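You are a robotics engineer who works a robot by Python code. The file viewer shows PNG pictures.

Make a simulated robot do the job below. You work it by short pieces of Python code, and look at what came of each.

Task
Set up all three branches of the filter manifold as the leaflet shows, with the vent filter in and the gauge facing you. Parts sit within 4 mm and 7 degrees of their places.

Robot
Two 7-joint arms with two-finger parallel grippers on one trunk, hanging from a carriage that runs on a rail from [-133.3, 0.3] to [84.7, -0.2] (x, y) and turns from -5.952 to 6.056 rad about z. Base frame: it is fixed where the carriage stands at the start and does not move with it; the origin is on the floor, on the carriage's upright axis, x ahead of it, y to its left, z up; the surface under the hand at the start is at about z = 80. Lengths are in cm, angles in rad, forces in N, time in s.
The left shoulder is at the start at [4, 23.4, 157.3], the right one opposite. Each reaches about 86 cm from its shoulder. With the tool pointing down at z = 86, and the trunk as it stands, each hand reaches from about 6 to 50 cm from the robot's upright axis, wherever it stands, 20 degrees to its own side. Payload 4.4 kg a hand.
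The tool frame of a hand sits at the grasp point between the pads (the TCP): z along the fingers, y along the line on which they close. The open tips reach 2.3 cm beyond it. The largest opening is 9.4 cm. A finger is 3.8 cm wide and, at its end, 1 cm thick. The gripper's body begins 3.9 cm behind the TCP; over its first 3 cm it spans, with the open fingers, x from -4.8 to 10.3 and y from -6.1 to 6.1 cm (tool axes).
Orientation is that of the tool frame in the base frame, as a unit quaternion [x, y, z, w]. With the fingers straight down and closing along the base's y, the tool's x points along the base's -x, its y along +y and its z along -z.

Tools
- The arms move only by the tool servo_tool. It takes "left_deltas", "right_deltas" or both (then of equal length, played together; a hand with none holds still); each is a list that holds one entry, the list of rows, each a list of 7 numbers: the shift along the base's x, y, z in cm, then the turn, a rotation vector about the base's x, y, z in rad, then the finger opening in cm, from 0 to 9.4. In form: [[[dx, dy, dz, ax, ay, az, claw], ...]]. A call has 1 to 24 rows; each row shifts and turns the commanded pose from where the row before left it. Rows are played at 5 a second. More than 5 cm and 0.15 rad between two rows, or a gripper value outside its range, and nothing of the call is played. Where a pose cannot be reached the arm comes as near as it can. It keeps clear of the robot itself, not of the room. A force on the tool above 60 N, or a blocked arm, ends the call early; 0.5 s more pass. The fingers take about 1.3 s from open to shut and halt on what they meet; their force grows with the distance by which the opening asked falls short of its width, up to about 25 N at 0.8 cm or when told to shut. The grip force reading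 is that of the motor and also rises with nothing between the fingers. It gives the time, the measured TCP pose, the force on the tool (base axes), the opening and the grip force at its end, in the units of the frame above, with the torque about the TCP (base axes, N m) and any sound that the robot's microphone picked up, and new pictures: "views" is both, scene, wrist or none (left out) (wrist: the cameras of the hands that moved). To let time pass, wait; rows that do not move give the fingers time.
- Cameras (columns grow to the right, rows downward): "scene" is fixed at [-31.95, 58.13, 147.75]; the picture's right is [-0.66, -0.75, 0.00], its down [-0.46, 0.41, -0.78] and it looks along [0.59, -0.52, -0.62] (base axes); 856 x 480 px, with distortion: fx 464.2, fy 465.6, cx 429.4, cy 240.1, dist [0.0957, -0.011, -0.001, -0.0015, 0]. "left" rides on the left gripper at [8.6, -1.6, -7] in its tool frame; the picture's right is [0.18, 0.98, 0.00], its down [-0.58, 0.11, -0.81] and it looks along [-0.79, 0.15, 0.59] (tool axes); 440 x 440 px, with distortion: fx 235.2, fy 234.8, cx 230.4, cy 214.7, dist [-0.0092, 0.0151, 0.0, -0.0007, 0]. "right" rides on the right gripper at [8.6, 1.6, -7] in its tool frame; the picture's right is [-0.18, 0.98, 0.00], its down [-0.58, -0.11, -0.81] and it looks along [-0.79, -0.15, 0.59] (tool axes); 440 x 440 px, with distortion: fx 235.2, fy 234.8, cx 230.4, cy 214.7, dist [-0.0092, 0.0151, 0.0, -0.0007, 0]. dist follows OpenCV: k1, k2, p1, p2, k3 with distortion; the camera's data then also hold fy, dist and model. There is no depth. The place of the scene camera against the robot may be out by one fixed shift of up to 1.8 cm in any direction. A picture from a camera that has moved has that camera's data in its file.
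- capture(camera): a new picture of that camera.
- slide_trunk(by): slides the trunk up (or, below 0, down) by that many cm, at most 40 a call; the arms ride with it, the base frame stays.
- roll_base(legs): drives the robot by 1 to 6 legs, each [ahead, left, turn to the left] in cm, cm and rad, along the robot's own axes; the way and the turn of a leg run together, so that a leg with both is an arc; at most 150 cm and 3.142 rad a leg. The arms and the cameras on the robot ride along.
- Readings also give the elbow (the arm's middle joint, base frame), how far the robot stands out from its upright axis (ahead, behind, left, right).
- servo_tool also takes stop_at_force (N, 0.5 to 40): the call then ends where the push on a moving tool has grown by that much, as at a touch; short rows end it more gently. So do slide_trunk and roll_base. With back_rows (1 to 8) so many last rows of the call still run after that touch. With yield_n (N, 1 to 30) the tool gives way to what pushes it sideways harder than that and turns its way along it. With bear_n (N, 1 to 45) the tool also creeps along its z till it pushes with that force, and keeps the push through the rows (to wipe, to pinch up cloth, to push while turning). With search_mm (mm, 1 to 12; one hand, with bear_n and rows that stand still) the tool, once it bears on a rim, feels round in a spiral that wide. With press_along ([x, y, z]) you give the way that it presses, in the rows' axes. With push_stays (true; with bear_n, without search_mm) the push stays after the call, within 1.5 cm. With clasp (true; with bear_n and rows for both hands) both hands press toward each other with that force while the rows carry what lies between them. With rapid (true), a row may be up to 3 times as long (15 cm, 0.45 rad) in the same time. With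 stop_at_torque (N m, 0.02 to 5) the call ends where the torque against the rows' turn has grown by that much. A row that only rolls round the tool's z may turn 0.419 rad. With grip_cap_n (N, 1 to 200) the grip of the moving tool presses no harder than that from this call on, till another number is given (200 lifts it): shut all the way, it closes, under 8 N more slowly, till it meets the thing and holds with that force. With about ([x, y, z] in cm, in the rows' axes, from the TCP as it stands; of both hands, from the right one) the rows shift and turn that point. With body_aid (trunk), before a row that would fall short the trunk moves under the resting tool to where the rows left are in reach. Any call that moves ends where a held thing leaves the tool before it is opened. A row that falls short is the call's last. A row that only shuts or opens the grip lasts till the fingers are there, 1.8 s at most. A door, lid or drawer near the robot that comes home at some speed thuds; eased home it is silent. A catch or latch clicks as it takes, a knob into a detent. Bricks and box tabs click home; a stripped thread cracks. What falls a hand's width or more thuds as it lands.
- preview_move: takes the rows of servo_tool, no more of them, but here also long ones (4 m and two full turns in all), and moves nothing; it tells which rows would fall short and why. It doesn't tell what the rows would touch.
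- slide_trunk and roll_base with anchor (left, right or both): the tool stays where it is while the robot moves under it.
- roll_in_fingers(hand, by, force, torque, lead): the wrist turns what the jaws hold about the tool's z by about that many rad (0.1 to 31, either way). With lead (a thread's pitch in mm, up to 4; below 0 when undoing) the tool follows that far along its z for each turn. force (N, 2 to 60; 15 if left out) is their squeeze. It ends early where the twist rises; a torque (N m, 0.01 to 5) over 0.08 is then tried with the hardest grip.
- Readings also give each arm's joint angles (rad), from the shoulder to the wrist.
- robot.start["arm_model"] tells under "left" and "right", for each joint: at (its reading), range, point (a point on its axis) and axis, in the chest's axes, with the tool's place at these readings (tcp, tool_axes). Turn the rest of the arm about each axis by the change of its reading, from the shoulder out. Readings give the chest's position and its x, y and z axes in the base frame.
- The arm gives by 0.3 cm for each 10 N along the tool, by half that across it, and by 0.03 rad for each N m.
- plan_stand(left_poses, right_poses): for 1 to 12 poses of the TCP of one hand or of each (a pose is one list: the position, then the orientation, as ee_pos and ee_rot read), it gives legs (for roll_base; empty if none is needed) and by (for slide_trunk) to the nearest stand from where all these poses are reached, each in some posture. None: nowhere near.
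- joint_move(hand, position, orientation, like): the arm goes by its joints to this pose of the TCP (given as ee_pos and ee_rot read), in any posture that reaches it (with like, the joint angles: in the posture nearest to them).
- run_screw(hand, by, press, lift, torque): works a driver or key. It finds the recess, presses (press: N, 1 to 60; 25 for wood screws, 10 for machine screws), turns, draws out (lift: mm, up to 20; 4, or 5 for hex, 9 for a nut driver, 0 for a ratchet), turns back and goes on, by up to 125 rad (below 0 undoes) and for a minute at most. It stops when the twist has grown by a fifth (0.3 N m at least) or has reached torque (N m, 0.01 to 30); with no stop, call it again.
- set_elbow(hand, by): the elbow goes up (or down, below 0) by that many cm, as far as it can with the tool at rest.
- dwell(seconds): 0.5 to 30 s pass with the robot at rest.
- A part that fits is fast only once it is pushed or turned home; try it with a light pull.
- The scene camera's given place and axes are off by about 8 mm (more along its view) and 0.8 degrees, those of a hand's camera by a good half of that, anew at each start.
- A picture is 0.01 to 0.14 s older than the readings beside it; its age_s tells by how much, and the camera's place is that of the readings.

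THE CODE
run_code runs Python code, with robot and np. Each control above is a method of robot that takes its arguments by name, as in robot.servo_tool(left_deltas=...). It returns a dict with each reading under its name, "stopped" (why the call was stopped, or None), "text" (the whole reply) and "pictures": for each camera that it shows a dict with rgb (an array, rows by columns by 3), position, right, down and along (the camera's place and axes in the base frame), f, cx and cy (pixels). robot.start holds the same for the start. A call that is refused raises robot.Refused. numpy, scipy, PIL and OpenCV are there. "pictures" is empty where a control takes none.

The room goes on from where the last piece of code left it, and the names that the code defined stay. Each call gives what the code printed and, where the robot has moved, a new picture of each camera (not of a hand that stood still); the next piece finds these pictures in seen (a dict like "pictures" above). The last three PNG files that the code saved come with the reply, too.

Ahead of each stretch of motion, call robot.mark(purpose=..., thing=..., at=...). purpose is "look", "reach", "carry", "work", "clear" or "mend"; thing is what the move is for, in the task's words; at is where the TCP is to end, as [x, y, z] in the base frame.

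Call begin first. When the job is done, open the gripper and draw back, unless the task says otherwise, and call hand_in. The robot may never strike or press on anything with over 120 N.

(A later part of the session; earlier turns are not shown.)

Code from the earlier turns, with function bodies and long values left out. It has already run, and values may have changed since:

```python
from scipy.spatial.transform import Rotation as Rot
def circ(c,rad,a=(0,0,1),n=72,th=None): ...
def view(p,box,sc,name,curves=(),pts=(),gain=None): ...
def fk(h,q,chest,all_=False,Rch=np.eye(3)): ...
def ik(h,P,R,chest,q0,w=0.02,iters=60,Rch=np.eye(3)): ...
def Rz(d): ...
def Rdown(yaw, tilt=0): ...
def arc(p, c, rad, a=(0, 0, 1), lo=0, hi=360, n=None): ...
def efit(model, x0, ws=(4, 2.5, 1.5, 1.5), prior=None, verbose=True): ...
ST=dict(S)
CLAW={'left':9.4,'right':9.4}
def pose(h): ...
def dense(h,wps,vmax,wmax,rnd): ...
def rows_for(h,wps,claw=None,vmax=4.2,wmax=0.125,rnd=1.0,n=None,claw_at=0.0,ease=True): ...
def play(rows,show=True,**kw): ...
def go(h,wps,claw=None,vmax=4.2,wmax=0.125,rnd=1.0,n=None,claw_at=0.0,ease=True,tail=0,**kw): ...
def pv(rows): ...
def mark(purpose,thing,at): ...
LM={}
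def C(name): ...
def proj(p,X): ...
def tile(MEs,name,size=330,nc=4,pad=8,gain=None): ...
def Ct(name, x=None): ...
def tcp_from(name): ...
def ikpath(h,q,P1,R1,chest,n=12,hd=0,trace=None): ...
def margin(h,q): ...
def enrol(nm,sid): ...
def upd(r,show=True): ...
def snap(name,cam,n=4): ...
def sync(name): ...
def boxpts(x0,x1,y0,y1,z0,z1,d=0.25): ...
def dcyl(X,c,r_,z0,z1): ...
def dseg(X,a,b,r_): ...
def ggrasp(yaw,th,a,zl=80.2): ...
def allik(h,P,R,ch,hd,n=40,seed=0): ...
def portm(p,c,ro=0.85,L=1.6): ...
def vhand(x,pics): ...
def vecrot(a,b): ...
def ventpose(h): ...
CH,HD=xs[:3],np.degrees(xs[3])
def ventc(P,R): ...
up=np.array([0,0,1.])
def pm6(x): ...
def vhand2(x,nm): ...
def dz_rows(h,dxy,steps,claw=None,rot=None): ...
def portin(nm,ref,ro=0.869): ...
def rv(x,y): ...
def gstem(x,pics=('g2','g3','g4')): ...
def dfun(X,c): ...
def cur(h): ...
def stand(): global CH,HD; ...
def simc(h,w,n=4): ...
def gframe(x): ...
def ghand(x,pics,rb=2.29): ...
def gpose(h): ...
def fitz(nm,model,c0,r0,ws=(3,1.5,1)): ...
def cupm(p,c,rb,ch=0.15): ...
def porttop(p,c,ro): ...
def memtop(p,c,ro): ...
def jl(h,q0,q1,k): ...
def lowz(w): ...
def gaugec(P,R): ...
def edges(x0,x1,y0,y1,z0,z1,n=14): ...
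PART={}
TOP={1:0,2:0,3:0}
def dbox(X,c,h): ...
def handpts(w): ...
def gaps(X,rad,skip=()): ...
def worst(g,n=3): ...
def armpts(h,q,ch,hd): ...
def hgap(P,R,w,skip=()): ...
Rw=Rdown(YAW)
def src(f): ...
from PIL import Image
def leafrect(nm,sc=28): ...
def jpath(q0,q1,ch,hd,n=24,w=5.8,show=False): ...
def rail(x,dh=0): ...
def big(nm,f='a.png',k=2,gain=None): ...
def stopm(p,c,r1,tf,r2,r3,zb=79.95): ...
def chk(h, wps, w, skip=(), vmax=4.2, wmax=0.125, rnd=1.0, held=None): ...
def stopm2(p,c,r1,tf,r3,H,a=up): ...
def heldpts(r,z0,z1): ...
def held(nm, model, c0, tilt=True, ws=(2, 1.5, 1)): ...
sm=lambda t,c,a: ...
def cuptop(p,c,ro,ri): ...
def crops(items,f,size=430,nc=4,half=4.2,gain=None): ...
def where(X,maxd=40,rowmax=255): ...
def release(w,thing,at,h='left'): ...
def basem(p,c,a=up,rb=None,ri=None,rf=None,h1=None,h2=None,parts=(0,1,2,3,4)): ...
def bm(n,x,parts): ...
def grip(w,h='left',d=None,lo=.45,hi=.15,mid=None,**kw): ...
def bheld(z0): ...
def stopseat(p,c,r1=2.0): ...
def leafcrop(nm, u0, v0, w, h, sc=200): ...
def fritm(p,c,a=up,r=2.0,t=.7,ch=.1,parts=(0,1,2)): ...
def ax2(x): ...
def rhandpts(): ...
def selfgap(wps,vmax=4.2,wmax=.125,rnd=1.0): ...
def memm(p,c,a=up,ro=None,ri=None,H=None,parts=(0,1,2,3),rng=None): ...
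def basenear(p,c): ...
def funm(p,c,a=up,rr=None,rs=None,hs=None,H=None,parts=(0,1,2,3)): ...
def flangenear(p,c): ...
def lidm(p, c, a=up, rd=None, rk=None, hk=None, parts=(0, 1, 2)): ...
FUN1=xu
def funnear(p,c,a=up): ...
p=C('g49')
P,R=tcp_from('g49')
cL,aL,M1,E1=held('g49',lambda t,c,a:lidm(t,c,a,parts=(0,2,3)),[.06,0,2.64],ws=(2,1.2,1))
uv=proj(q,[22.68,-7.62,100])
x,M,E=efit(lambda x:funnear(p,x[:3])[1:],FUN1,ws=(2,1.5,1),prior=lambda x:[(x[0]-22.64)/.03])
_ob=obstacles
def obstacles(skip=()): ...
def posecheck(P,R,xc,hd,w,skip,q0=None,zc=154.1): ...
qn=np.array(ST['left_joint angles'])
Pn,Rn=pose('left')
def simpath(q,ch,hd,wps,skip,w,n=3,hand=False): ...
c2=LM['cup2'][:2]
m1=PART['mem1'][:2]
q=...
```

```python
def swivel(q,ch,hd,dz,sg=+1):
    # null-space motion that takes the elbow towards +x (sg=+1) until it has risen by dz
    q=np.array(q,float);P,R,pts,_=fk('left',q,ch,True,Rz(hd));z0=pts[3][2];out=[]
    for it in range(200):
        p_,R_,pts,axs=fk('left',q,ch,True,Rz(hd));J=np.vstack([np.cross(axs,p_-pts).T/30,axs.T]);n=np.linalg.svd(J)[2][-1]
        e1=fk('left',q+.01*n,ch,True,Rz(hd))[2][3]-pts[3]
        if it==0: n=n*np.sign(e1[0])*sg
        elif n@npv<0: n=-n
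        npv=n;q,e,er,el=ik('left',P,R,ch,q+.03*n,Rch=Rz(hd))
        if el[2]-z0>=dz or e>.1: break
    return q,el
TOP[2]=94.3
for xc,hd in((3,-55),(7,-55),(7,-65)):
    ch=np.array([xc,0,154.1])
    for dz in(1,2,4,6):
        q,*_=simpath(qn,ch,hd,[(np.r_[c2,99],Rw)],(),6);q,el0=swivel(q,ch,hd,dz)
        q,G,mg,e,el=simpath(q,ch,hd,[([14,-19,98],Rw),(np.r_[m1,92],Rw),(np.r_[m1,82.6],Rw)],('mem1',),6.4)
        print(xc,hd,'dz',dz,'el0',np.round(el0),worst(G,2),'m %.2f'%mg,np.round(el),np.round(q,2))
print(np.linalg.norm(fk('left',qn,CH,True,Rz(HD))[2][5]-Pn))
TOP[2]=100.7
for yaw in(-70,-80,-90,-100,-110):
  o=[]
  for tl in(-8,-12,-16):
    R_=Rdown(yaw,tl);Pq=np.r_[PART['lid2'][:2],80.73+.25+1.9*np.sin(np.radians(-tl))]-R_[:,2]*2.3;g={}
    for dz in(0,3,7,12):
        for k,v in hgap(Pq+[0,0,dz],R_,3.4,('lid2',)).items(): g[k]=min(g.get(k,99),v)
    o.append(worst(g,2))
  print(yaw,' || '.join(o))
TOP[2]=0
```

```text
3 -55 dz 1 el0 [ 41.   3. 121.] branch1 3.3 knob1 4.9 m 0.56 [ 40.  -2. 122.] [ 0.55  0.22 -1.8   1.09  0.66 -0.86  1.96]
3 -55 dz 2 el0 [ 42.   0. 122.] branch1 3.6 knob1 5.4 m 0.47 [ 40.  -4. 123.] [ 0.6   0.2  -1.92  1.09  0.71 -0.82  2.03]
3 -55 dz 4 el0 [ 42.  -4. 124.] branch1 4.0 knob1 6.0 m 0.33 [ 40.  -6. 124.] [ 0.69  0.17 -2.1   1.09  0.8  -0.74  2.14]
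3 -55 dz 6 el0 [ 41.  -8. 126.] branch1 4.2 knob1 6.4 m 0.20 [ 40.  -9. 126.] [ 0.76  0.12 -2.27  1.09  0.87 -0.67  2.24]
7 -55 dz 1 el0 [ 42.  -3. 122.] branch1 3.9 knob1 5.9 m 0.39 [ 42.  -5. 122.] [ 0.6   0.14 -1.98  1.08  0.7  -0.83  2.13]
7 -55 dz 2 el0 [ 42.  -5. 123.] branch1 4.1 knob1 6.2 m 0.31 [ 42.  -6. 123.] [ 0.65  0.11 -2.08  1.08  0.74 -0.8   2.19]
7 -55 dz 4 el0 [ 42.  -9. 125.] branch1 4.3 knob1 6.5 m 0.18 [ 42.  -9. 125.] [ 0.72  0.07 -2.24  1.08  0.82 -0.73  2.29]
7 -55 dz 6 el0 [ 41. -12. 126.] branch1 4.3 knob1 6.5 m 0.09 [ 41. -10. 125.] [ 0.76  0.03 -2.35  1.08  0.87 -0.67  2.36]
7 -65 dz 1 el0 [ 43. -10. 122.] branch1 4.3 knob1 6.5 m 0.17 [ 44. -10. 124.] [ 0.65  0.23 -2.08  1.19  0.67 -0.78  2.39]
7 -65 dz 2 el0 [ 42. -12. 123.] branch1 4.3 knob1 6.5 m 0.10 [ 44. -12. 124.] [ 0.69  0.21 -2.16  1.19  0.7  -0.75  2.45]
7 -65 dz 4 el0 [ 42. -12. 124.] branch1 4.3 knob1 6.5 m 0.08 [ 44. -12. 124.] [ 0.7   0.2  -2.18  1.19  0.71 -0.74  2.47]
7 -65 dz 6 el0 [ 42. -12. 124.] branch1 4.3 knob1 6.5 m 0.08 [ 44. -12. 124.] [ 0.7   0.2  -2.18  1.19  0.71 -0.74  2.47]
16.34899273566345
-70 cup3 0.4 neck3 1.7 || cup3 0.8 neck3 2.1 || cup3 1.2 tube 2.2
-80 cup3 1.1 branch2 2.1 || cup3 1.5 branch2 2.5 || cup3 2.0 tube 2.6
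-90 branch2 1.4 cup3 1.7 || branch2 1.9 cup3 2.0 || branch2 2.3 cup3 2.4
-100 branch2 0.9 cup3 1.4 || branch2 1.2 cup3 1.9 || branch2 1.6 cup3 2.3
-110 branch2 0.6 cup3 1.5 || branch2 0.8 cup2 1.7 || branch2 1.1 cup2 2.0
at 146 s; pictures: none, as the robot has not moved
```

```python
TOP[2]=94.3
print(np.round(fk('left',qn,CH,True,Rz(HD))[2],1))
for xc,hd in((3,-55),(6,-55),(6,-62)):
  for dzt in(0,3,5,6,7):
    ch=np.array([xc,0,154.1+dzt]);o=[]
    for yaw,tl in((-20,0),(-45,0),(-45,6)):
        q,*_=simpath(qn,np.array([xc,0,154.1]),hd,[(np.r_[c2,96.3],Rw)],(),6);R_=Rdown(yaw,tl)
        q,G,mg,e,el=simpath(q,ch,hd,[([13,-18,99],R_),(np.r_[m1,92],R_),(np.r_[m1,82.6],R_)],('mem1',),6.4)
        o.append('%s m %.2f e %.1f q4 %.2f'%(worst(G,1),mg,e,q[3]))
    print(xc,hd,dzt,' || '.join(o))
TOP[2]=0
snap('s21','scene')
qq=np.array(ST['left_joint angles']);X,rad=armpts('left',qq,CH,HD);q=C('s21');cv=[]
for x_,r_ in zip(X,rad):
    d=x_-q['position'];cv.append(circ(x_,r_,d/np.linalg.norm(d),n=40))
view(q,(280,0,600,220),4,'a.png',cv[2:])
```

```text
[[ 28.7   5.9 154.1]
 [ 34.7  10.  154.1]
 [ 32.7  15.3 144.3]
 [ 27.3  24.9 120.3]
 [ 25.2  14.4 118.2]
 [ 22.7  -7.5 120. ]
 [ 22.7  -7.5 114.5]]
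3 -55 0 knob1 -0.9 m 0.35 e 0.0 q4 1.09 || branch1 -0.6 m 0.39 e 0.0 q4 1.09 || branch1 0.3 m 0.33 e 0.0 q4 1.04
3 -55 3 branch1 0.2 m 0.36 e 0.0 q4 0.90 || branch1 0.4 m 0.42 e 0.0 q4 0.90 || branch1 1.6 m 0.39 e 0.0 q4 0.84
3 -55 5 branch1 1.1 m 0.33 e 0.0 q4 0.73 || branch1 1.2 m 0.38 e 0.0 q4 0.73 || branch1 2.5 m 0.35 e 0.0 q4 0.66
3 -55 6 branch1 1.6 m 0.31 e 0.0 q4 0.63 || branch1 1.7 m 0.35 e 0.0 q4 0.63 || branch1 3.1 m 0.32 e 0.0 q4 0.54
3 -55 7 branch1 2.3 m 0.28 e 0.0 q4 0.50 || branch1 2.4 m 0.31 e 0.0 q4 0.50 || branch1 4.0 m 0.26 e 0.0 q4 0.34
6 -55 0 branch1 -0.8 m 0.31 e 0.0 q4 1.09 || branch1 -0.5 m 0.40 e 0.0 q4 1.09 || branch1 0.5 m 0.34 e 0.0 q4 1.04
6 -55 3 branch1 0.3 m 0.31 e 0.0 q4 0.89 || branch1 0.5 m 0.38 e 0.0 q4 0.89 || branch1 1.7 m 0.36 e 0.0 q4 0.84
6 -55 5 branch1 1.2 m 0.30 e 0.0 q4 0.73 || branch1 1.3 m 0.34 e 0.0 q4 0.73 || branch1 2.6 m 0.32 e 0.0 q4 0.66
6 -55 6 branch1 1.7 m 0.28 e 0.0 q4 0.63 || branch1 1.8 m 0.31 e 0.0 q4 0.63 || branch1 3.2 m 0.29 e 0.0 q4 0.54
6 -55 7 branch1 2.4 m 0.25 e 0.0 q4 0.49 || branch1 2.5 m 0.28 e 0.0 q4 0.49 || branch1 4.0 m 0.23 e 0.0 q4 0.35
6 -62 0 branch1 -0.6 m 0.33 e 0.0 q4 1.16 || branch1 -0.3 m 0.40 e 0.0 q4 1.16 || branch1 0.7 m 0.35 e 0.0 q4 1.13
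6 -62 3 branch1 0.3 m 0.33 e 0.0 q4 0.98 || branch1 0.6 m 0.42 e 0.0 q4 0.98 || branch1 1.8 m 0.41 e 0.0 q4 0.94
6 -62 5 branch1 1.1 m 0.33 e 0.0 q4 0.84 || branch1 1.3 m 0.41 e 0.0 q4 0.84 || branch1 2.5 m 0.39 e 0.0 q4 0.79
6 -62 6 branch1 1.5 m 0.33 e 0.0 q4 0.75 || branch1 1.7 m 0.39 e 0.0 q4 0.75 || branch1 3.0 m 0.37 e 0.0 q4 0.70
6 -62 7 branch1 2.0 m 0.32 e 0.0 q4 0.65 || branch1 2.2 m 0.36 e 0.0 q4 0.65 || branch1 3.5 m 0.34 e 0.0 q4 0.58
at 146 s; pictures: a.png
```

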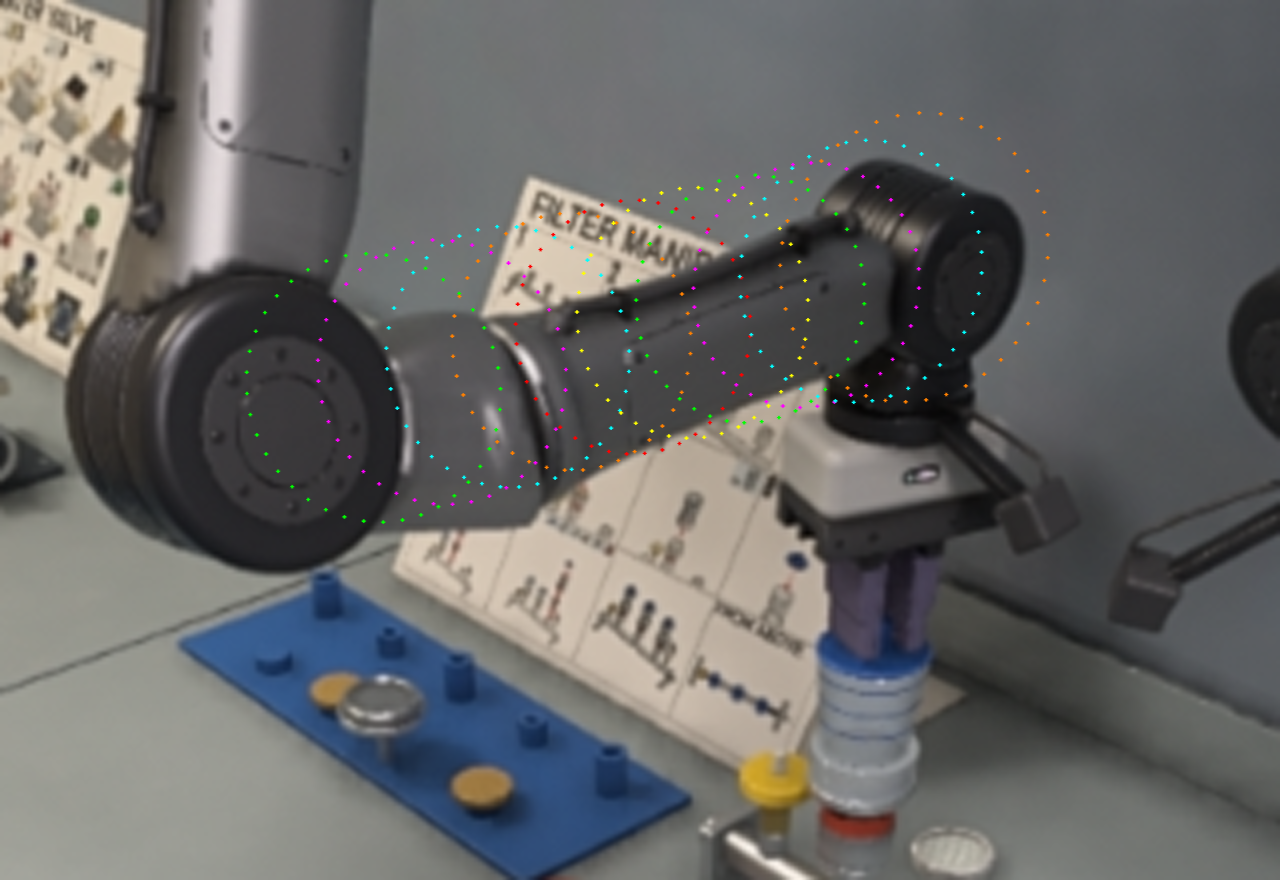

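```python
def armpts(h,q,ch,hd):
    P,R,pts,_=fk(h,q,ch,True,Rz(hd));return np.vstack([np.linspace(pts[3],pts[4],4)[:-1],np.linspace(pts[4],pts[5],10)]),np.r_[7.2,6.3,5.2,np.linspace(4.9,3.9,8),4.2,5.2]
ns=['g18','g23','g34','g43','g48']
x,M,E=efit(lambda x:sum([stopm2(C(n),x[:3],2.0,1.04,1.663,3.033) for n in ns],[]),PART['stop2'],ws=(2.5,1.5,1),prior=lambda x:[(x[2]-83.2)/.05],verbose=False);print(x);PART['stop2']=x.copy();ME=[(M[:5],E[:5]),(M[-5:],E[-5:])]
ns=['g23','g32','g43','g48']
x,M,E=efit(lambda x:sum([basem(C(n),x[:3],parts=(1,3,4)) for n in ns],[]),[26.3,4.9,85.2],ws=(4,2.5,1.5,1),verbose=False);print(x);xb3=x;ME+=[(M[:3],E[:3]),(M[-3:],E[-3:])]
x,M,E=efit(lambda x:basem(C('g15'),x[:3]),[56.9,-.1,85.98],ws=(4,2.5,1.5,1),prior=lambda x:[(x[2]-85.98)/.05]);xbB=x;ME+=[(M,E)]
tile(ME,'a.png',size=380,nc=5)
```

```text
[35.15  3.36 83.2 ]
[26.2   5.03 85.32]
fit [57.083, -0.169, 85.982] | n,med px [(28, 0.11), (24, 0.1), (10, 0.75), (28, 0.27), (20, 0.15)]
at 146 s; pictures: a.png
```

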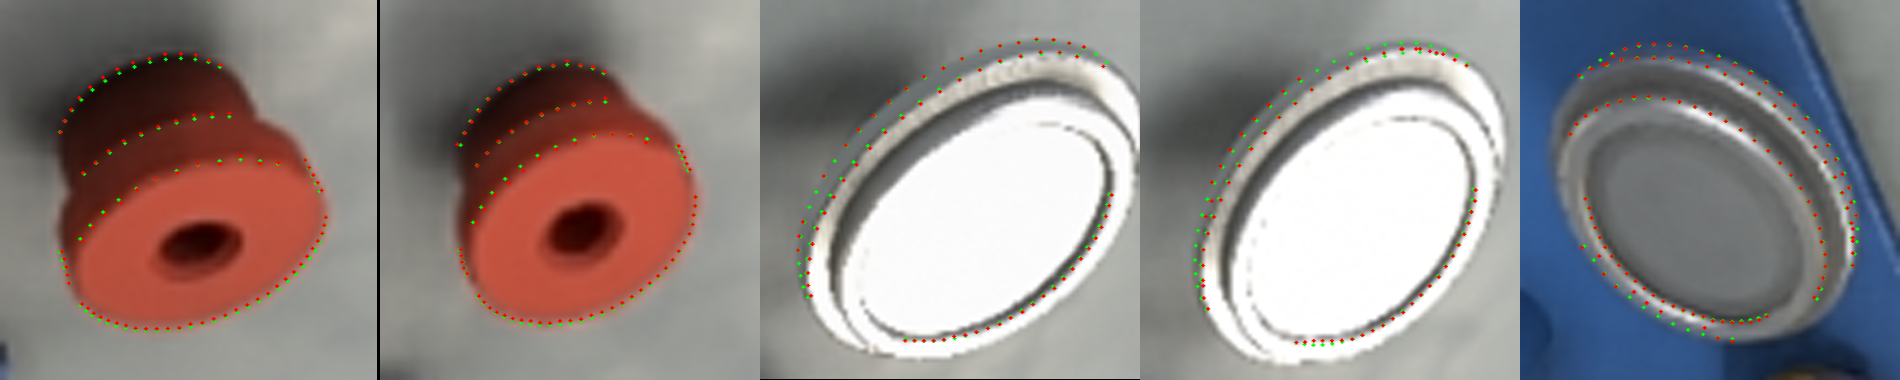

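```python
PART['base3']=xb3.copy();PART['baseB']=xbB.copy()
cur('left');P0,_=pose('left');Pg=np.r_[PART['stop2'][:2],84.55]
wps=[(P0+[0,0,3.0],Rw),(P0+[7,7,2.5],Rw),(Pg+[-.5,0,13],Rw),(Pg+[0,0,4],Rw),(Pg,Rw)]
G,GA,em=chk('left',wps,5.8,skip=('branch1',),vmax=3.6);G2,_,_=chk('left',wps,3.4,skip=('stop2',),vmax=3.6);print(selfgap(wps))
if pv({'left':rows_for('left',wps,vmax=3.6)}) and min(G.values())>.5:
    release(3.4,'lid for branch 1',P0);snap('g50','left')
    t=Ct('g50');cL2,aL2,M1,E1=held('g50',lambda t,c,a:lidm(t,c,a,parts=(0,1,2,3)),[.08,0,2.7],ws=(2,1.2,1))
    mark('reach','stopper for branch 2',Pg);r=go('left',wps,claw=5.8,vmax=3.6)
    snap('g51','left');big('g51');p=C('g51');P,R=tcp_from('g51');print(P)
    x,M,E=efit(lambda x:stopm2(p,x[:3],2.0,1.04,1.663,3.033),PART['stop2'],ws=(5,2.5,1.5,1));print('tool',R.T@(x-P));tile([(M1,E1),(M,E)],'b.png',size=500,gain=.8)
```

```text
hand: stop2 0.8 brackets 4.1 base3 4.4 vent 5.1 | arm: vent 9.5 venttop 9.5 | q [-0.49  0.36 -0.55  1.58  0.02 -0.98  1.25] marg 0.21 err 0.00 rows 10
hand: branch1 0.4 knob1 0.9 brackets 4.2 base3 4.2 | arm: branch1 8.4 vent 9.5 | q [-0.49  0.36 -0.55  1.58  0.02 -0.98  1.25] marg 0.21 err 0.00 rows 10
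[12.2  3.9 11. ]
preview: every row is in reach
fit [0.078, 0.001, 2.631, -0.003, -0.008] | n,med px [(9, 0.07), (10, 0.36), (8, 0.08), (18, 0.15)]
t 149.7 stopped=None
 left pos [35.34, 3.6, 84.63] F [0.2, 0.4, 0.6] T [-0.04, -0.01, 0.01] w 5.74 gf 0.0 q [-0.5, 0.36, -0.54, 1.59, 0.01, -0.98, 1.25] el [36.0, 29.0, 122.0]
 left joints allow a turn about the tool's z of: [5.934, -1.745] chest [13.28, -0.02, 154.23]
[35.32  3.64 84.67]
fit [35.219, 3.408, 83.105] | n,med px [(27, 0.17), (10, 0.15), (10, 0.07), (12, 0.11), (14, 0.13)]
tool [ 0.02 -0.26  1.56]
at 150 s; pictures: scene, left, a.png, b.png
```

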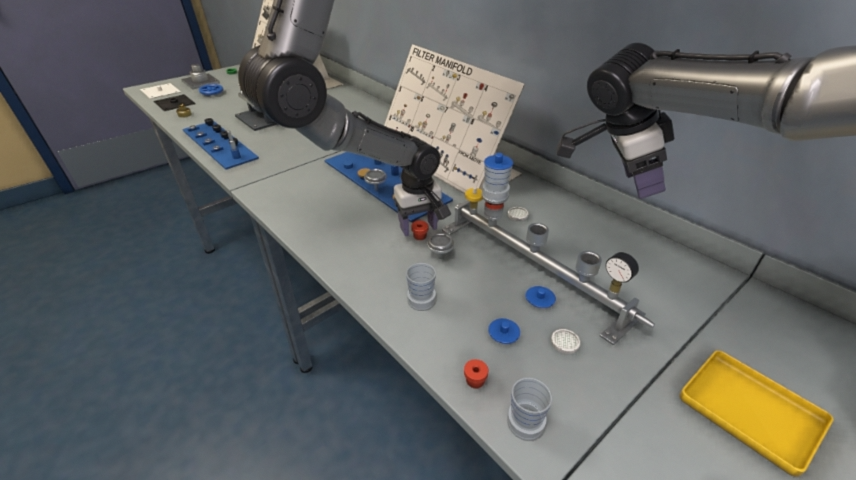

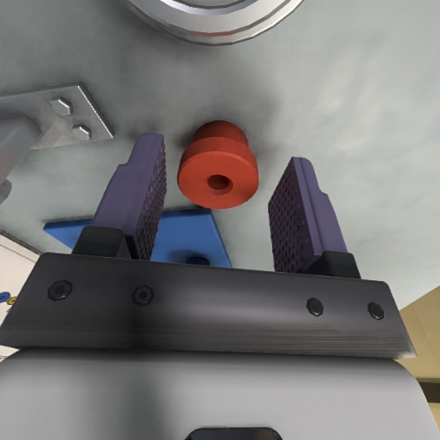

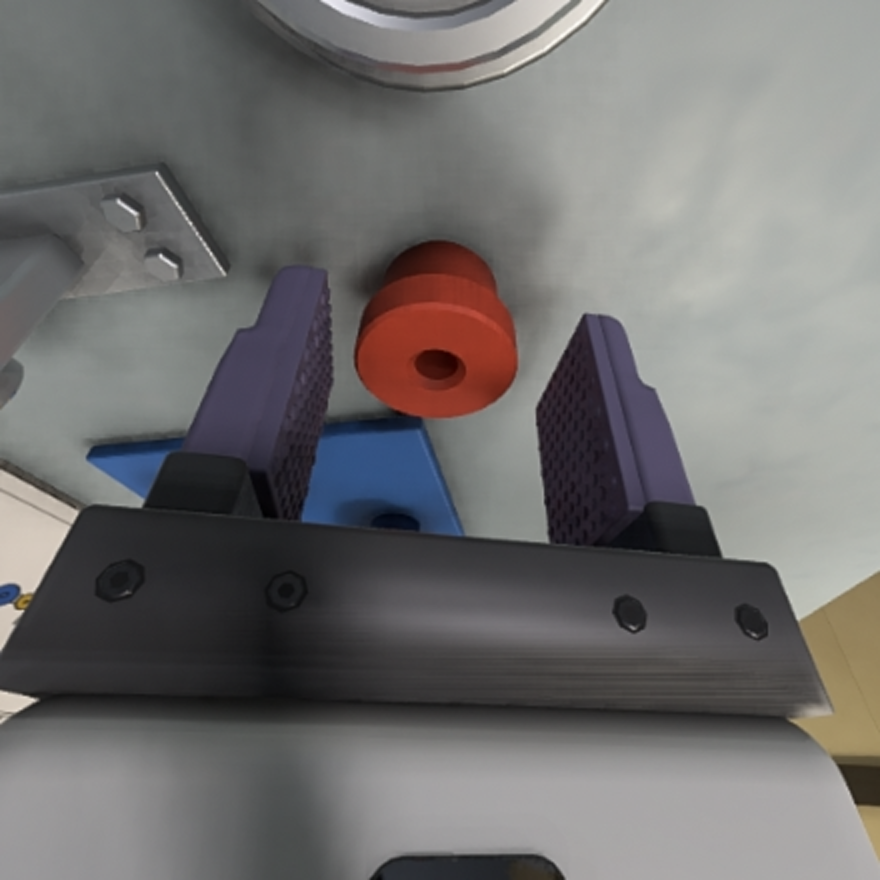

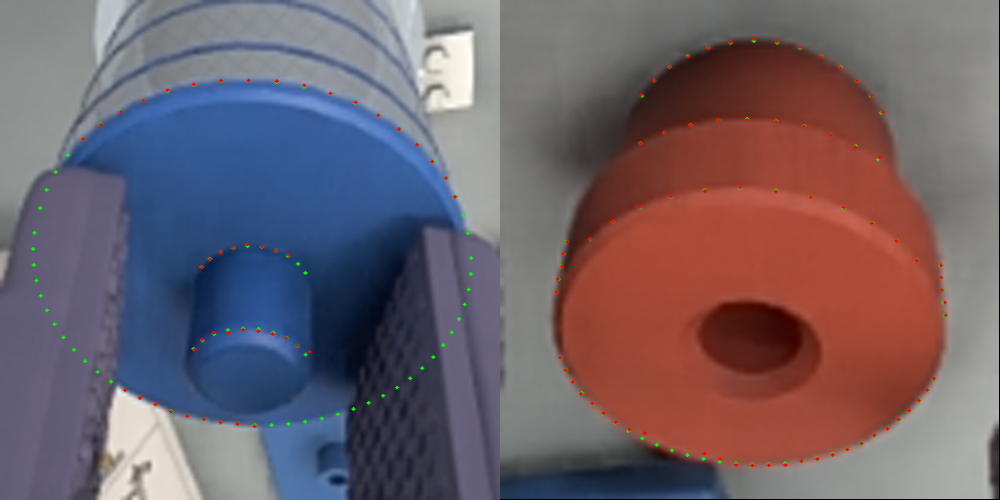

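```python
sync('g51');P0,_=pose('left');d=R@[0,-.25,.13]
Pl=np.array([33.0,6.0,96.5]);wps=[(P0+d+[0,0,5],Rw),(Pl,Rw)]
G,GA,em=chk('left',wps,4.0,skip=('stop2',),held=heldpts(1.65,2.3,4.65))
for dx in(0,-3,-6,-9): print(dx,worst(gaps(Pl+[dx,0,0]+np.vstack([handpts(4),heldpts(1.65,2.3,4.65)])@Rw.T,0,('stop2',)),2))
mark('reach','stopper for branch 2',P0+d)
if grip(4.0,d=d,mid=5.3):
    PART.pop('stop2');mark('carry','stopper for branch 2',np.r_[LM['cup2'][:2],95.7]);cur('left');r=go('left',wps)
    r=rail(4.0);cur('left');Ph=np.r_[LM['cup2'][:2]+[-.06,-.02],95.7]
    wps=[([14.5,2.5,98],Rw),(Ph+[0,1.5,2.2],Rw),(Ph+[0,0,1],Rw),(Ph,Rw)]
    G,GA,em=chk('left',wps,4.0,held=heldpts(1.65,2.3,4.65));print(selfgap(wps))
    if min(G.values())>.35 and min(GA.values())>3 and pv({'left':rows_for('left',wps)}):
        r=go('left',wps);snap('g52','left');big('g52');print(cur('left'))
```

```text
hand: base3 4.2 brackets 4.5 vent 5.4 tube 6.5 | arm: branch1 8.6 vent 9.8 | q [-0.72  0.46 -0.52  2.06 -0.03 -1.23  1.31] marg 0.44 err 0.00 rows 3
0 base3 7.0 branch1 8.3
-3 base3 6.5 branch1 7.1
-6 branch1 6.1 base3 6.5
-9 branch1 5.1 base3 6.5
t 150.7 stopped=None
 left pos [35.12, 3.34, 84.59] F [0.3, -1.3, -0.5] T [-0.01, 0.0, 0.01] w 3.85 gf 25.3 q [-0.5, 0.35, -0.54, 1.58, 0.01, -0.98, 1.25] el [36.0, 29.0, 121.0]
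 left joints allow a turn about the tool's z of: [5.934, -1.745] chest [13.28, -0.02, 154.23]
grip ok True
t 152.1 stopped=None
 left pos [32.84, 6.22, 96.7] F [0.6, -0.2, -0.2] T [-0.01, 0.0, 0.0] w 3.85 gf 25.0 q [-0.72, 0.46, -0.52, 2.06, -0.05, -1.24, 1.31] el [35.0, 35.0, 127.0]
 left joints allow a turn about the tool's z of: [5.934, -1.745] chest [13.28, -0.01, 154.2]
t 153.5 stopped=None
 left pos [23.8, 6.06, 96.55] F [0.5, -0.1, 0.2] T [0.0, 0.03, 0.02] w 3.85 gf 24.8 q [-0.72, 0.46, -0.52, 2.06, -0.04, -1.23, 1.31] el [26.0, 35.0, 127.0]
 right pos [-13.38, -10.81, 108.92] F [-0.4, -0.6, 0.0] T [0.03, 0.01, -0.01] w 5.33 gf 0.1 q [-1.0, 0.4, -0.66, 2.37, -0.74, -1.6, 2.15] el [-40.0, -1.0, 133.0] chest [4.15, 0.03, 154.11]
[3.72, -0.25, -0.969]
hand: cup2 0.6 branch1 3.7 neck2 4.1 tube 5.9 | arm: branch1 9.0 knob1 9.4 | q [-0.53  0.04 -0.73  1.82 -0.32 -1.39  1.34] marg 0.43 err 0.00 rows 5
[ 7.7  4.5 10.4]
preview: every row is in reach
t 155.4 stopped=None
 left pos [10.46, -7.53, 95.83] F [0.5, -0.3, -0.4] T [0.0, -0.02, 0.01] w 3.85 gf 25.2 q [-0.54, 0.04, -0.73, 1.82, -0.33, -1.39, 1.34] el [15.0, 24.0, 121.0]
 left joints allow a turn about the tool's z of: [6.109, -0.524] chest [4.04, 0.0, 154.07]
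(array([10.48, -7.46, 95.83]), array([[-0.94,  0.34, -0.  ],
       [ 0.34,  0.94, -0.  ],
       [-0.  , -0.  , -1.  ]]))
at 155 s; pictures: scene, right, left, a.png
```

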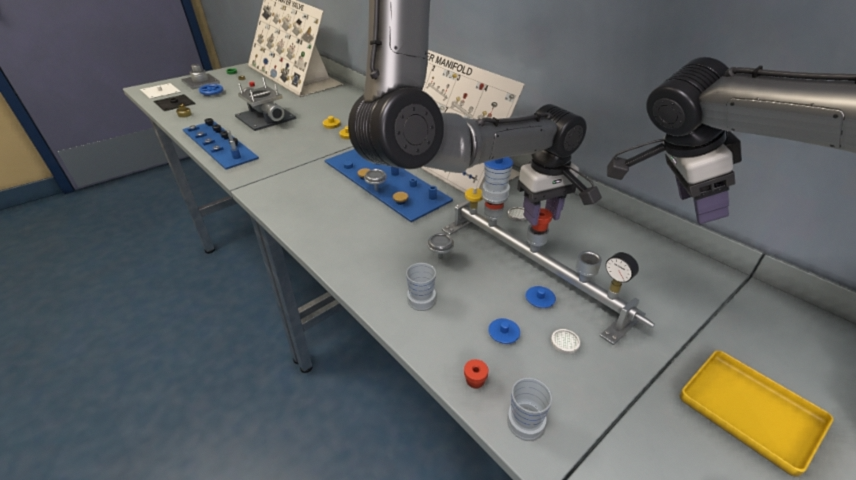

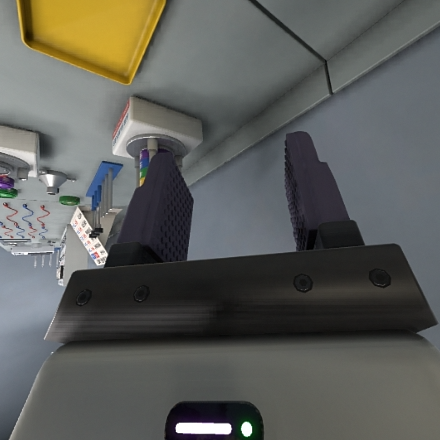

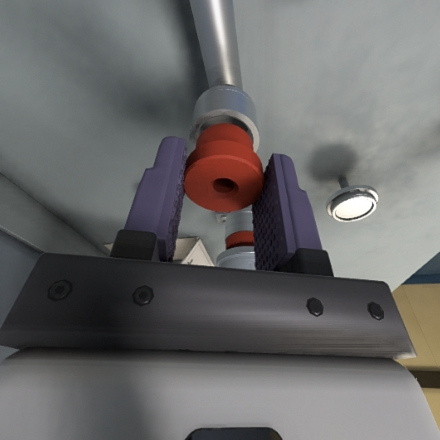

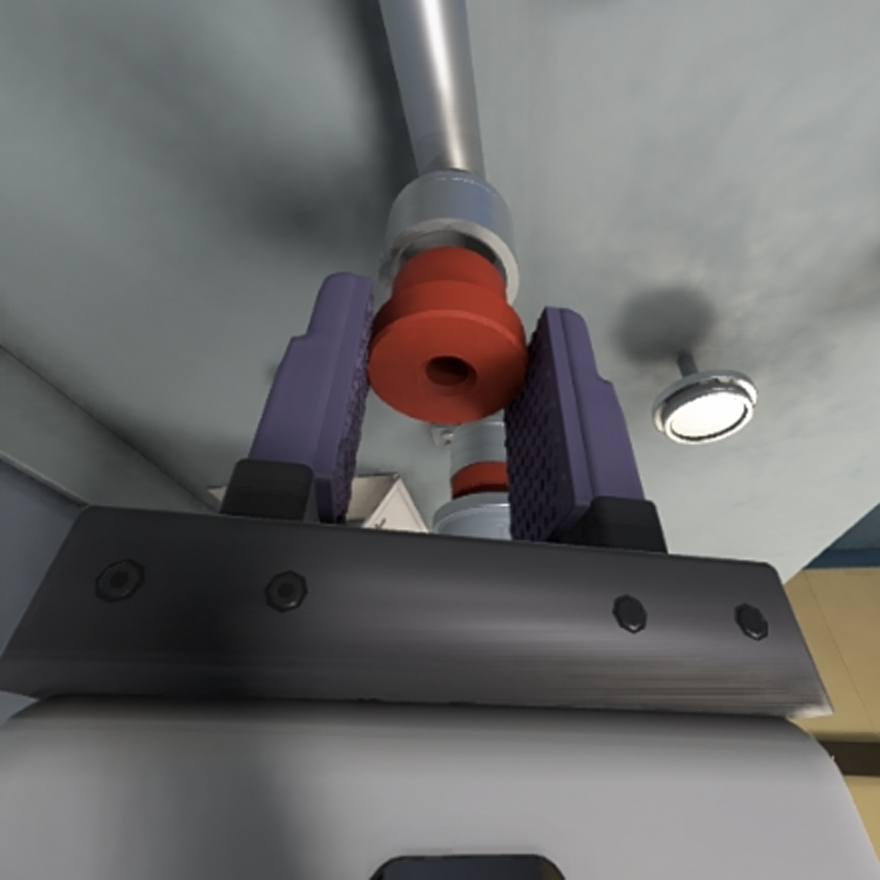

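```python
def m_stop(nm,i,z0=1.43):
    p=C(nm);P,R=tcp_from(nm);cS,aS,M1,E1=held(nm,sm,[.03,0,z0])
    x,M,E=efit(lambda x:cuptop(p,np.r_[x[:2],90.5],x[2],x[3]),np.r_[LM['cup%d'%i][:2],2.09,1.74],ws=(3,2,1.5,1),prior=lambda x:[(x[2]-2.085)/.02,(x[3]-1.735)/.02])
    tip=P+R@(cS-aS*3.15);d=x[:2]-tip[:2];print('TCP',P,'tip',tip,'cup',x[:2],'d',d,'tilt',np.degrees(R@aS)[:2],'to go %.2f'%(P[2]-cS[2]-1.04-90.5));tile([(M1,E1),(M,E)],'a.png',size=600);return d,P[2]-cS[2]-1.04-90.5
d,togo=m_stop('g52',2)
```

```text
fit [0.013, 0.01, 1.391, -0.005, 0.006] | n,med px [(20, 0.14), (10, 0.18), (12, 0.08), (7, 0.28)]
fit [10.684, -7.553, 2.082, 1.74] | n,med px [(30, 0.1), (27, 0.27), (11, 0.25)]
TCP [10.46 -7.45 95.85] tip [10.42 -7.46 91.31] cup [10.68 -7.55] d [ 0.26 -0.09] tilt [0.47 0.42] to go 2.92
at 155 s; pictures: a.png
```

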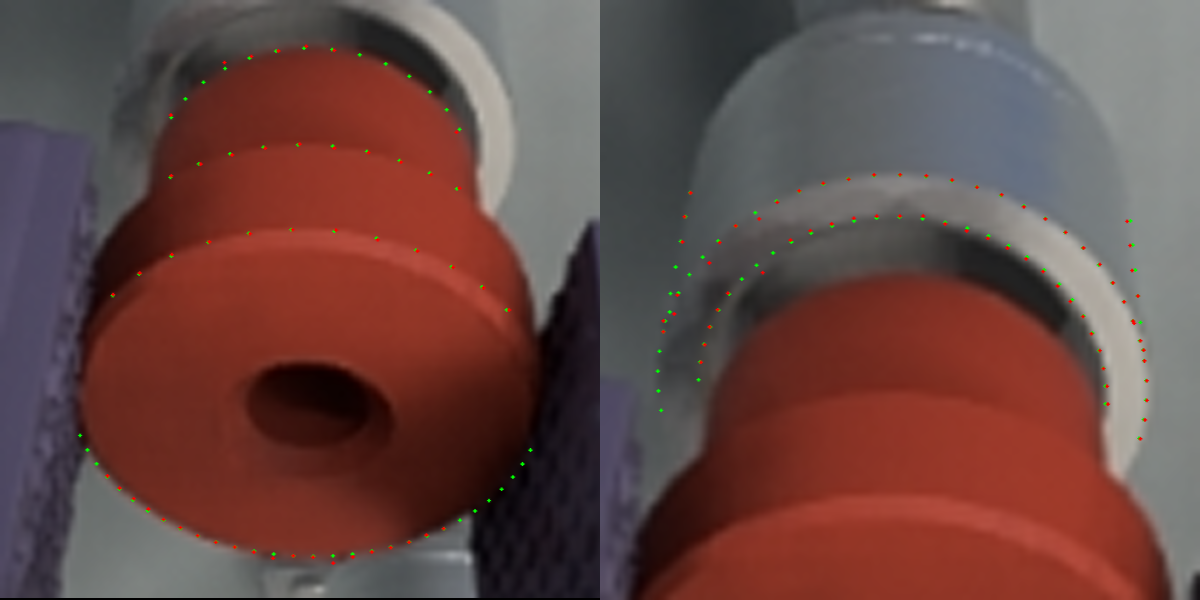

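```python
def steps(total,first=(.12,.28),last=(.3,.2,.14,.1,.1,.1),vm=.45,over=.3):
    mid=total+over-sum(first)-sum(last);n=max(0,int(np.ceil(mid/vm)));return list(first)+[mid/n]*n+list(last) if n else list(first)+list(last)
def pull(thing,at):
    f=ST['left_contact_force'][2];mark('work',thing,at);n=max(0,f)*.02+.09
    return play(dz_rows('left',(0,0),[-n/3,-n/3,-n/3,0,0]),stop_at_force=max(0,f)+5)
at=[10.7,-7.55,92.9];mark('carry','stopper for branch 2',at)
r=play(dz_rows('left',(0.25,-0.09),steps(togo,over=.25)),stop_at_force=7)
if 'snap' in str(r.get('heard')): r=pull('stopper for branch 2',at)
snap('g53','left');big('g53');print(tcp_from('g53')[0])
```

```text
t 158.5 stopped=stopped in row 13 (left hand): the force on the tool changed by as much as was asked; the commanded pose now lies on the row's line, as far along as the tool got
 left pos [10.72, -7.59, 92.82] F [-1.7, 1.2, 0.5] T [0.03, 0.03, 0.02] w 3.85 gf 25.5 q [-0.51, 0.03, -0.7, 1.72, -0.31, -1.32, 1.34] el [15.0, 23.0, 120.0]
 left joints allow a turn about the tool's z of: [6.109, -0.524]
 heard: snap
 stopped in row 13 (left hand): the force on the tool changed by as much as was asked; the commanded pose now lies on the row's line, as far along as the tool got chest [4.03, 0.02, 154.06]
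t 159.6 stopped=None
 left pos [10.73, -7.59, 92.82] F [-3.4, -0.8, -3.4] T [-0.01, 0.02, 0.02] w 3.85 gf 25.5 q [-0.51, 0.03, -0.7, 1.72, -0.31, -1.32, 1.34] el [15.0, 23.0, 120.0]
 left_mean force: [-3.06, 0.36, -2.92]
 right_mean force: [0.14, 0.19, -0.18]
 left joints allow a turn about the tool's z of: [6.109, -0.524] chest [4.01, 0.0, 154.07]
[10.8  -7.61 92.87]
at 160 s; pictures: scene, left, a.png
```

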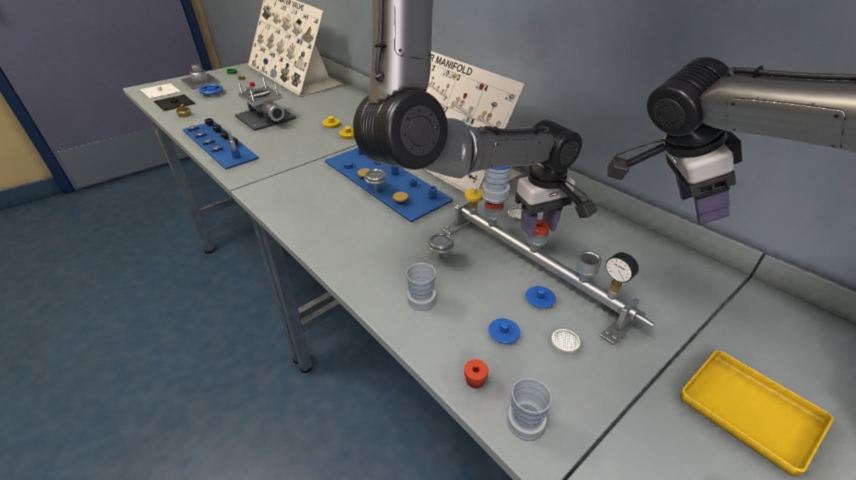

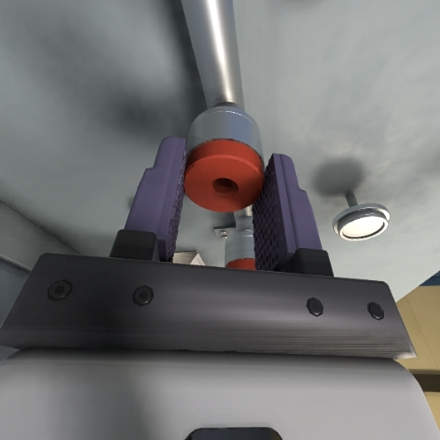

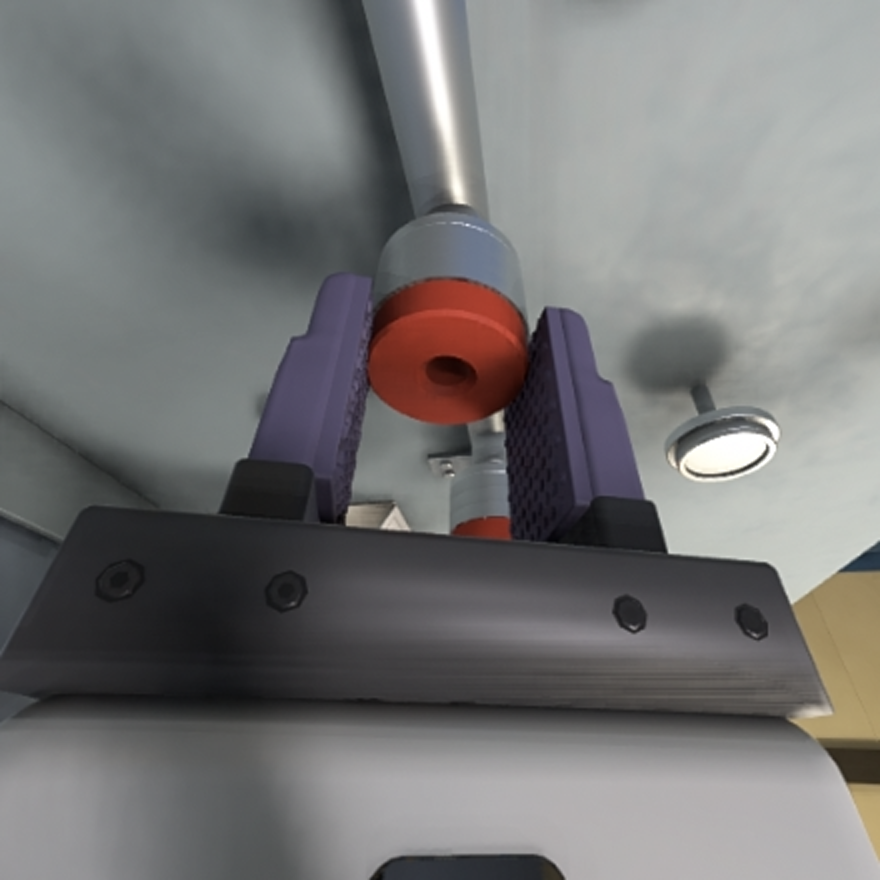

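```python
def rows_soft(h,wps,claw=None,vmax=4.2,wmax=.125,rnd=1.0,claw_at=0.0,v0=.4,v1=.12,k0=.8,k1=.5):
    # speeds in units of a full row: ramps up from v0 and eases down to v1
    B,idx=dense(h,wps,vmax,wmax,rnd);L=(len(B)-1)/20;u=[0.]
    while u[-1]<L: u.append(u[-1]+min(1,v0+k0*u[-1],max(v1,v1*.5+k1*(L-u[-1]))))
    u=np.array(u)*L/u[-1]*20;Cc=np.stack([np.interp(u,np.arange(len(B)),B[:,k]) for k in range(7)],1);Rs=Rot.from_quat(Cc[:,3:]);n=len(u)-1
    return [[float(x) for x in np.r_[Cc[i+1,:3]-Cc[i,:3],(Rs[i+1]*Rs[i].inv()).as_rotvec(),CLAW[h] if claw is None or i<claw_at*n else claw]] for i in range(n)]
def gos(wps,h='left',**kw):
    o={k:kw.pop(k) for k in list(kw) if k in('claw','vmax','wmax','rnd','claw_at','v0','v1','k0','k1')};return play({h:rows_soft(h,wps,**o)},**kw)
def m_pick(nm,model,c0,ws=(5,3,1.5,1)):
    p=C(nm);P,R=tcp_from(nm);x,M,E=efit(lambda x:model(p,x[:3]),c0,ws=ws);t=R.T@(x-P);print('TCP',P,'tool',t);tile([(M,E)],'b.png',size=500,gain=.75);return x,t,R
TOP[2]=91.7;cur('left');P0,_=pose('left');Pg=np.r_[PART['baseB'][:2]+[.1,0],86.25]
wps=[(P0+[0,0,3.5],Rw),([15,3.5,97],Rw),([30,6,96],Rw),(Pg+[-4,1,7.5],Rw),(Pg+[0,0,5],Rw),(Pg,Rw)]
G,GA,em=chk('left',wps,8.6,skip=('branch2',));rw=rows_soft('left',wps,claw=8.6,claw_at=.15);print(len(rw),np.round([np.linalg.norm(r_[:3]) for r_ in rw],1))
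if pv({'left':rw}) and min(G.values())>.9:
    release(5.2,'stopper for branch 2',P0)
    mark('reach','steel base for branch 2',Pg);r=gos(wps,claw=8.6,claw_at=.15)
    snap('g54','left');big('g54');x,t,R=m_pick('g54',basem,PART['baseB'])
```

```text
hand: baseB 1.4 cup2 2.2 branch1 2.8 fritC 3.9 | arm: branch1 6.8 knob1 7.6 | q [-0.07  0.61 -0.37  1.2   0.65 -0.98  0.7 ] marg 0.43 err 0.00 rows 15
19 [1.6 2.2 3.6 4.1 3.6 4.  4.2 4.1 4.1 4.2 4.2 4.2 4.2 4.1 3.7 2.5 1.4 0.7 0.5]
preview: every row is in reach
t 165.4 stopped=None
 left pos [57.2, -0.11, 86.49] F [-0.6, -0.6, 0.6] T [0.01, 0.01, 0.0] w 8.62 gf 0.0 q [-0.09, 0.61, -0.35, 1.22, 0.64, -0.99, 0.7] el [42.0, 21.0, 122.0]
 left joints allow a turn about the tool's z of: [4.887, -4.189] chest [4.05, 0.0, 154.07]
fit [57.095, -0.134, 85.984] | n,med px [(22, 0.13), (21, 0.14), (12, 0.12), (26, 0.29), (15, 0.25)]
TCP [57.15 -0.06 86.56] tool [ 0.03 -0.09  0.57]
at 165 s; pictures: scene, left, a.png, b.png
```

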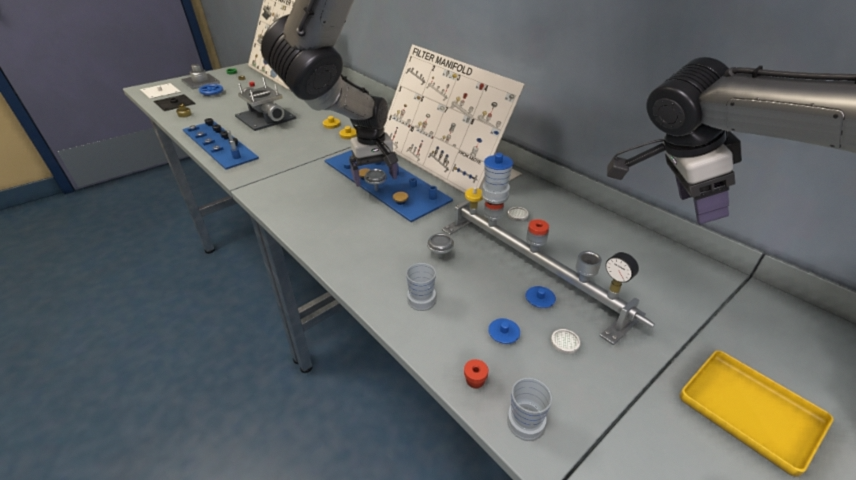

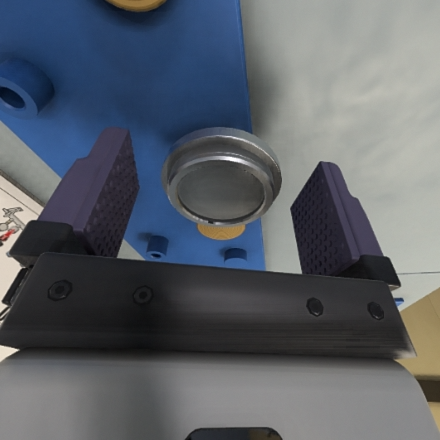

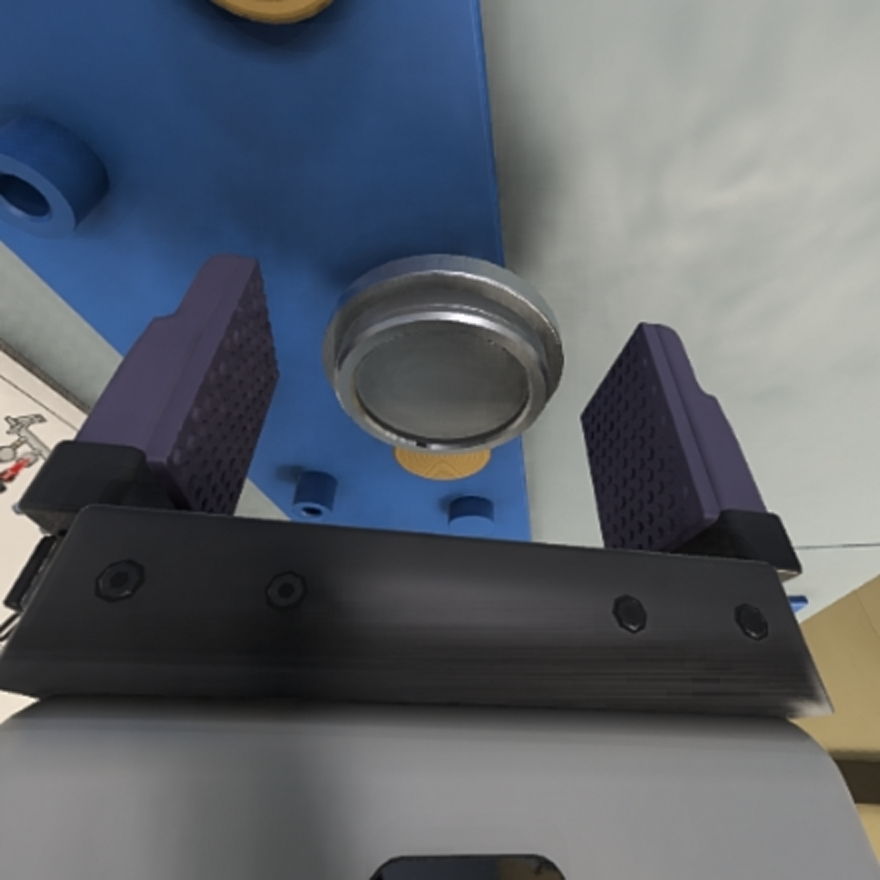

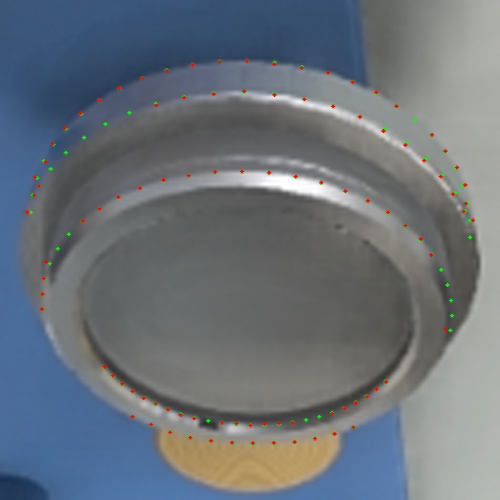

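```python
def m_base(nm,i,z0=.32):
    p=C(nm);P,R=tcp_from(nm);cB,aB,M1,E1=held(nm,lambda t,c,a:basem(t,c,a),[.03,0,z0])
    x,M,E=efit(lambda x:[(p,arc(p,x[:3]-up*1.11,2.0,up,-85,85,n=30),dict(ch=[0,.6,.4],pol=1))]+stopseat(p,x[:3])[1:],np.r_[LM['cup%d'%i][:2],91.65],ws=(3,2,1.5,1),prior=lambda x:[(x[2]-91.65)/.03])
    tip=P+R@(cB-aB*5.3);d=x[:2]-tip[:2];togo=P[2]-cB[2]-93.99;print('TCP',P,'tip',tip,'d',d,'tilt',np.degrees(R@aB)[:2],'to go %.2f'%togo);tile([(M1,E1),(M,E)],'b.png',size=600,pad=14);return d,togo
sync('g54');P0,_=pose('left');d=R@[0,-.07,.24];Ph=np.array([10.66,-7.56,97.95])
wps=[(P0+d+[0,0,5.5],Rw),([38,6,97],Rw),([16,4,99.5],Rw),(Ph+[0,2,1.8],Rw),(Ph+[0,0,1.1],Rw),(Ph,Rw)]
G,GA,em=chk('left',wps,5.75,skip=('baseB',),held=bheld(.33));print(selfgap(wps))
if pv({'left':rows_for('left',wps)}) and min(G.values())>.4:
    mark('reach','steel base for branch 2',P0+d)
    if grip(5.75,d=d):
        snap('g55','left');PART.pop('baseB')
        cB,aB,M1,E1=held('g55',lambda t,c,a:basem(t,c,a),[.03,0,.33],ws=(3,2,1.2,1))
        if abs(aB[0])<.03:
            mark('carry','steel base for branch 2',Ph);cur('left');r=gos(wps)
            snap('g56','left');big('g56');d,togo=m_base('g56',2,cB[2])
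```

```text
hand: branch2 0.6 cup2 1.8 fritB 3.6 branch1 3.8 | arm: branch1 10.8 knob1 10.9 | q [-0.56  0.03 -0.73  1.9  -0.34 -1.45  1.32] marg 0.38 err 0.00 rows 15
[8.1 3.3 9.6]
preview: every row is in reach
t 166.9 stopped=None
 left pos [57.16, -0.19, 86.16] F [-0.5, 1.1, -0.8] T [0.02, 0.01, -0.03] w 5.74 gf 24.9 q [-0.08, 0.6, -0.35, 1.2, 0.64, -0.99, 0.69] el [42.0, 21.0, 122.0]
 left joints allow a turn about the tool's z of: [4.189, -4.189] chest [4.05, 0.0, 154.07]
grip ok True
fit [0.101, 0.016, 0.272, 0.0, 0.005] | n,med px [(16, 0.07), (18, 0.07), (12, 0.08), (20, 0.2), (14, 0.18)]
t 171.0 stopped=None
 left pos [10.75, -7.74, 98.15] F [0.0, -0.3, -1.6] T [0.01, 0.03, -0.03] w 5.74 gf 24.8 q [-0.55, 0.04, -0.74, 1.9, -0.34, -1.46, 1.33] el [15.0, 24.0, 121.0]
 left joints allow a turn about the tool's z of: [6.109, -0.524] chest [4.04, 0.0, 154.09]
fit [0.108, 0.008, 0.272, -0.0, 0.003] | n,med px [(15, 0.15), (17, 0.06), (9, 0.16), (19, 0.1), (16, 0.22)]
fit [10.603, -7.661, 91.751] | n,med px [(30, 0.29), (10, 0.16), (14, 0.37)]
TCP [10.69 -7.72 98.07] tip [10.59 -7.69 92.5 ] d [0.02 0.03] tilt [0.01 0.25] to go 3.81
at 171 s; pictures: scene, left, a.png, b.png
```

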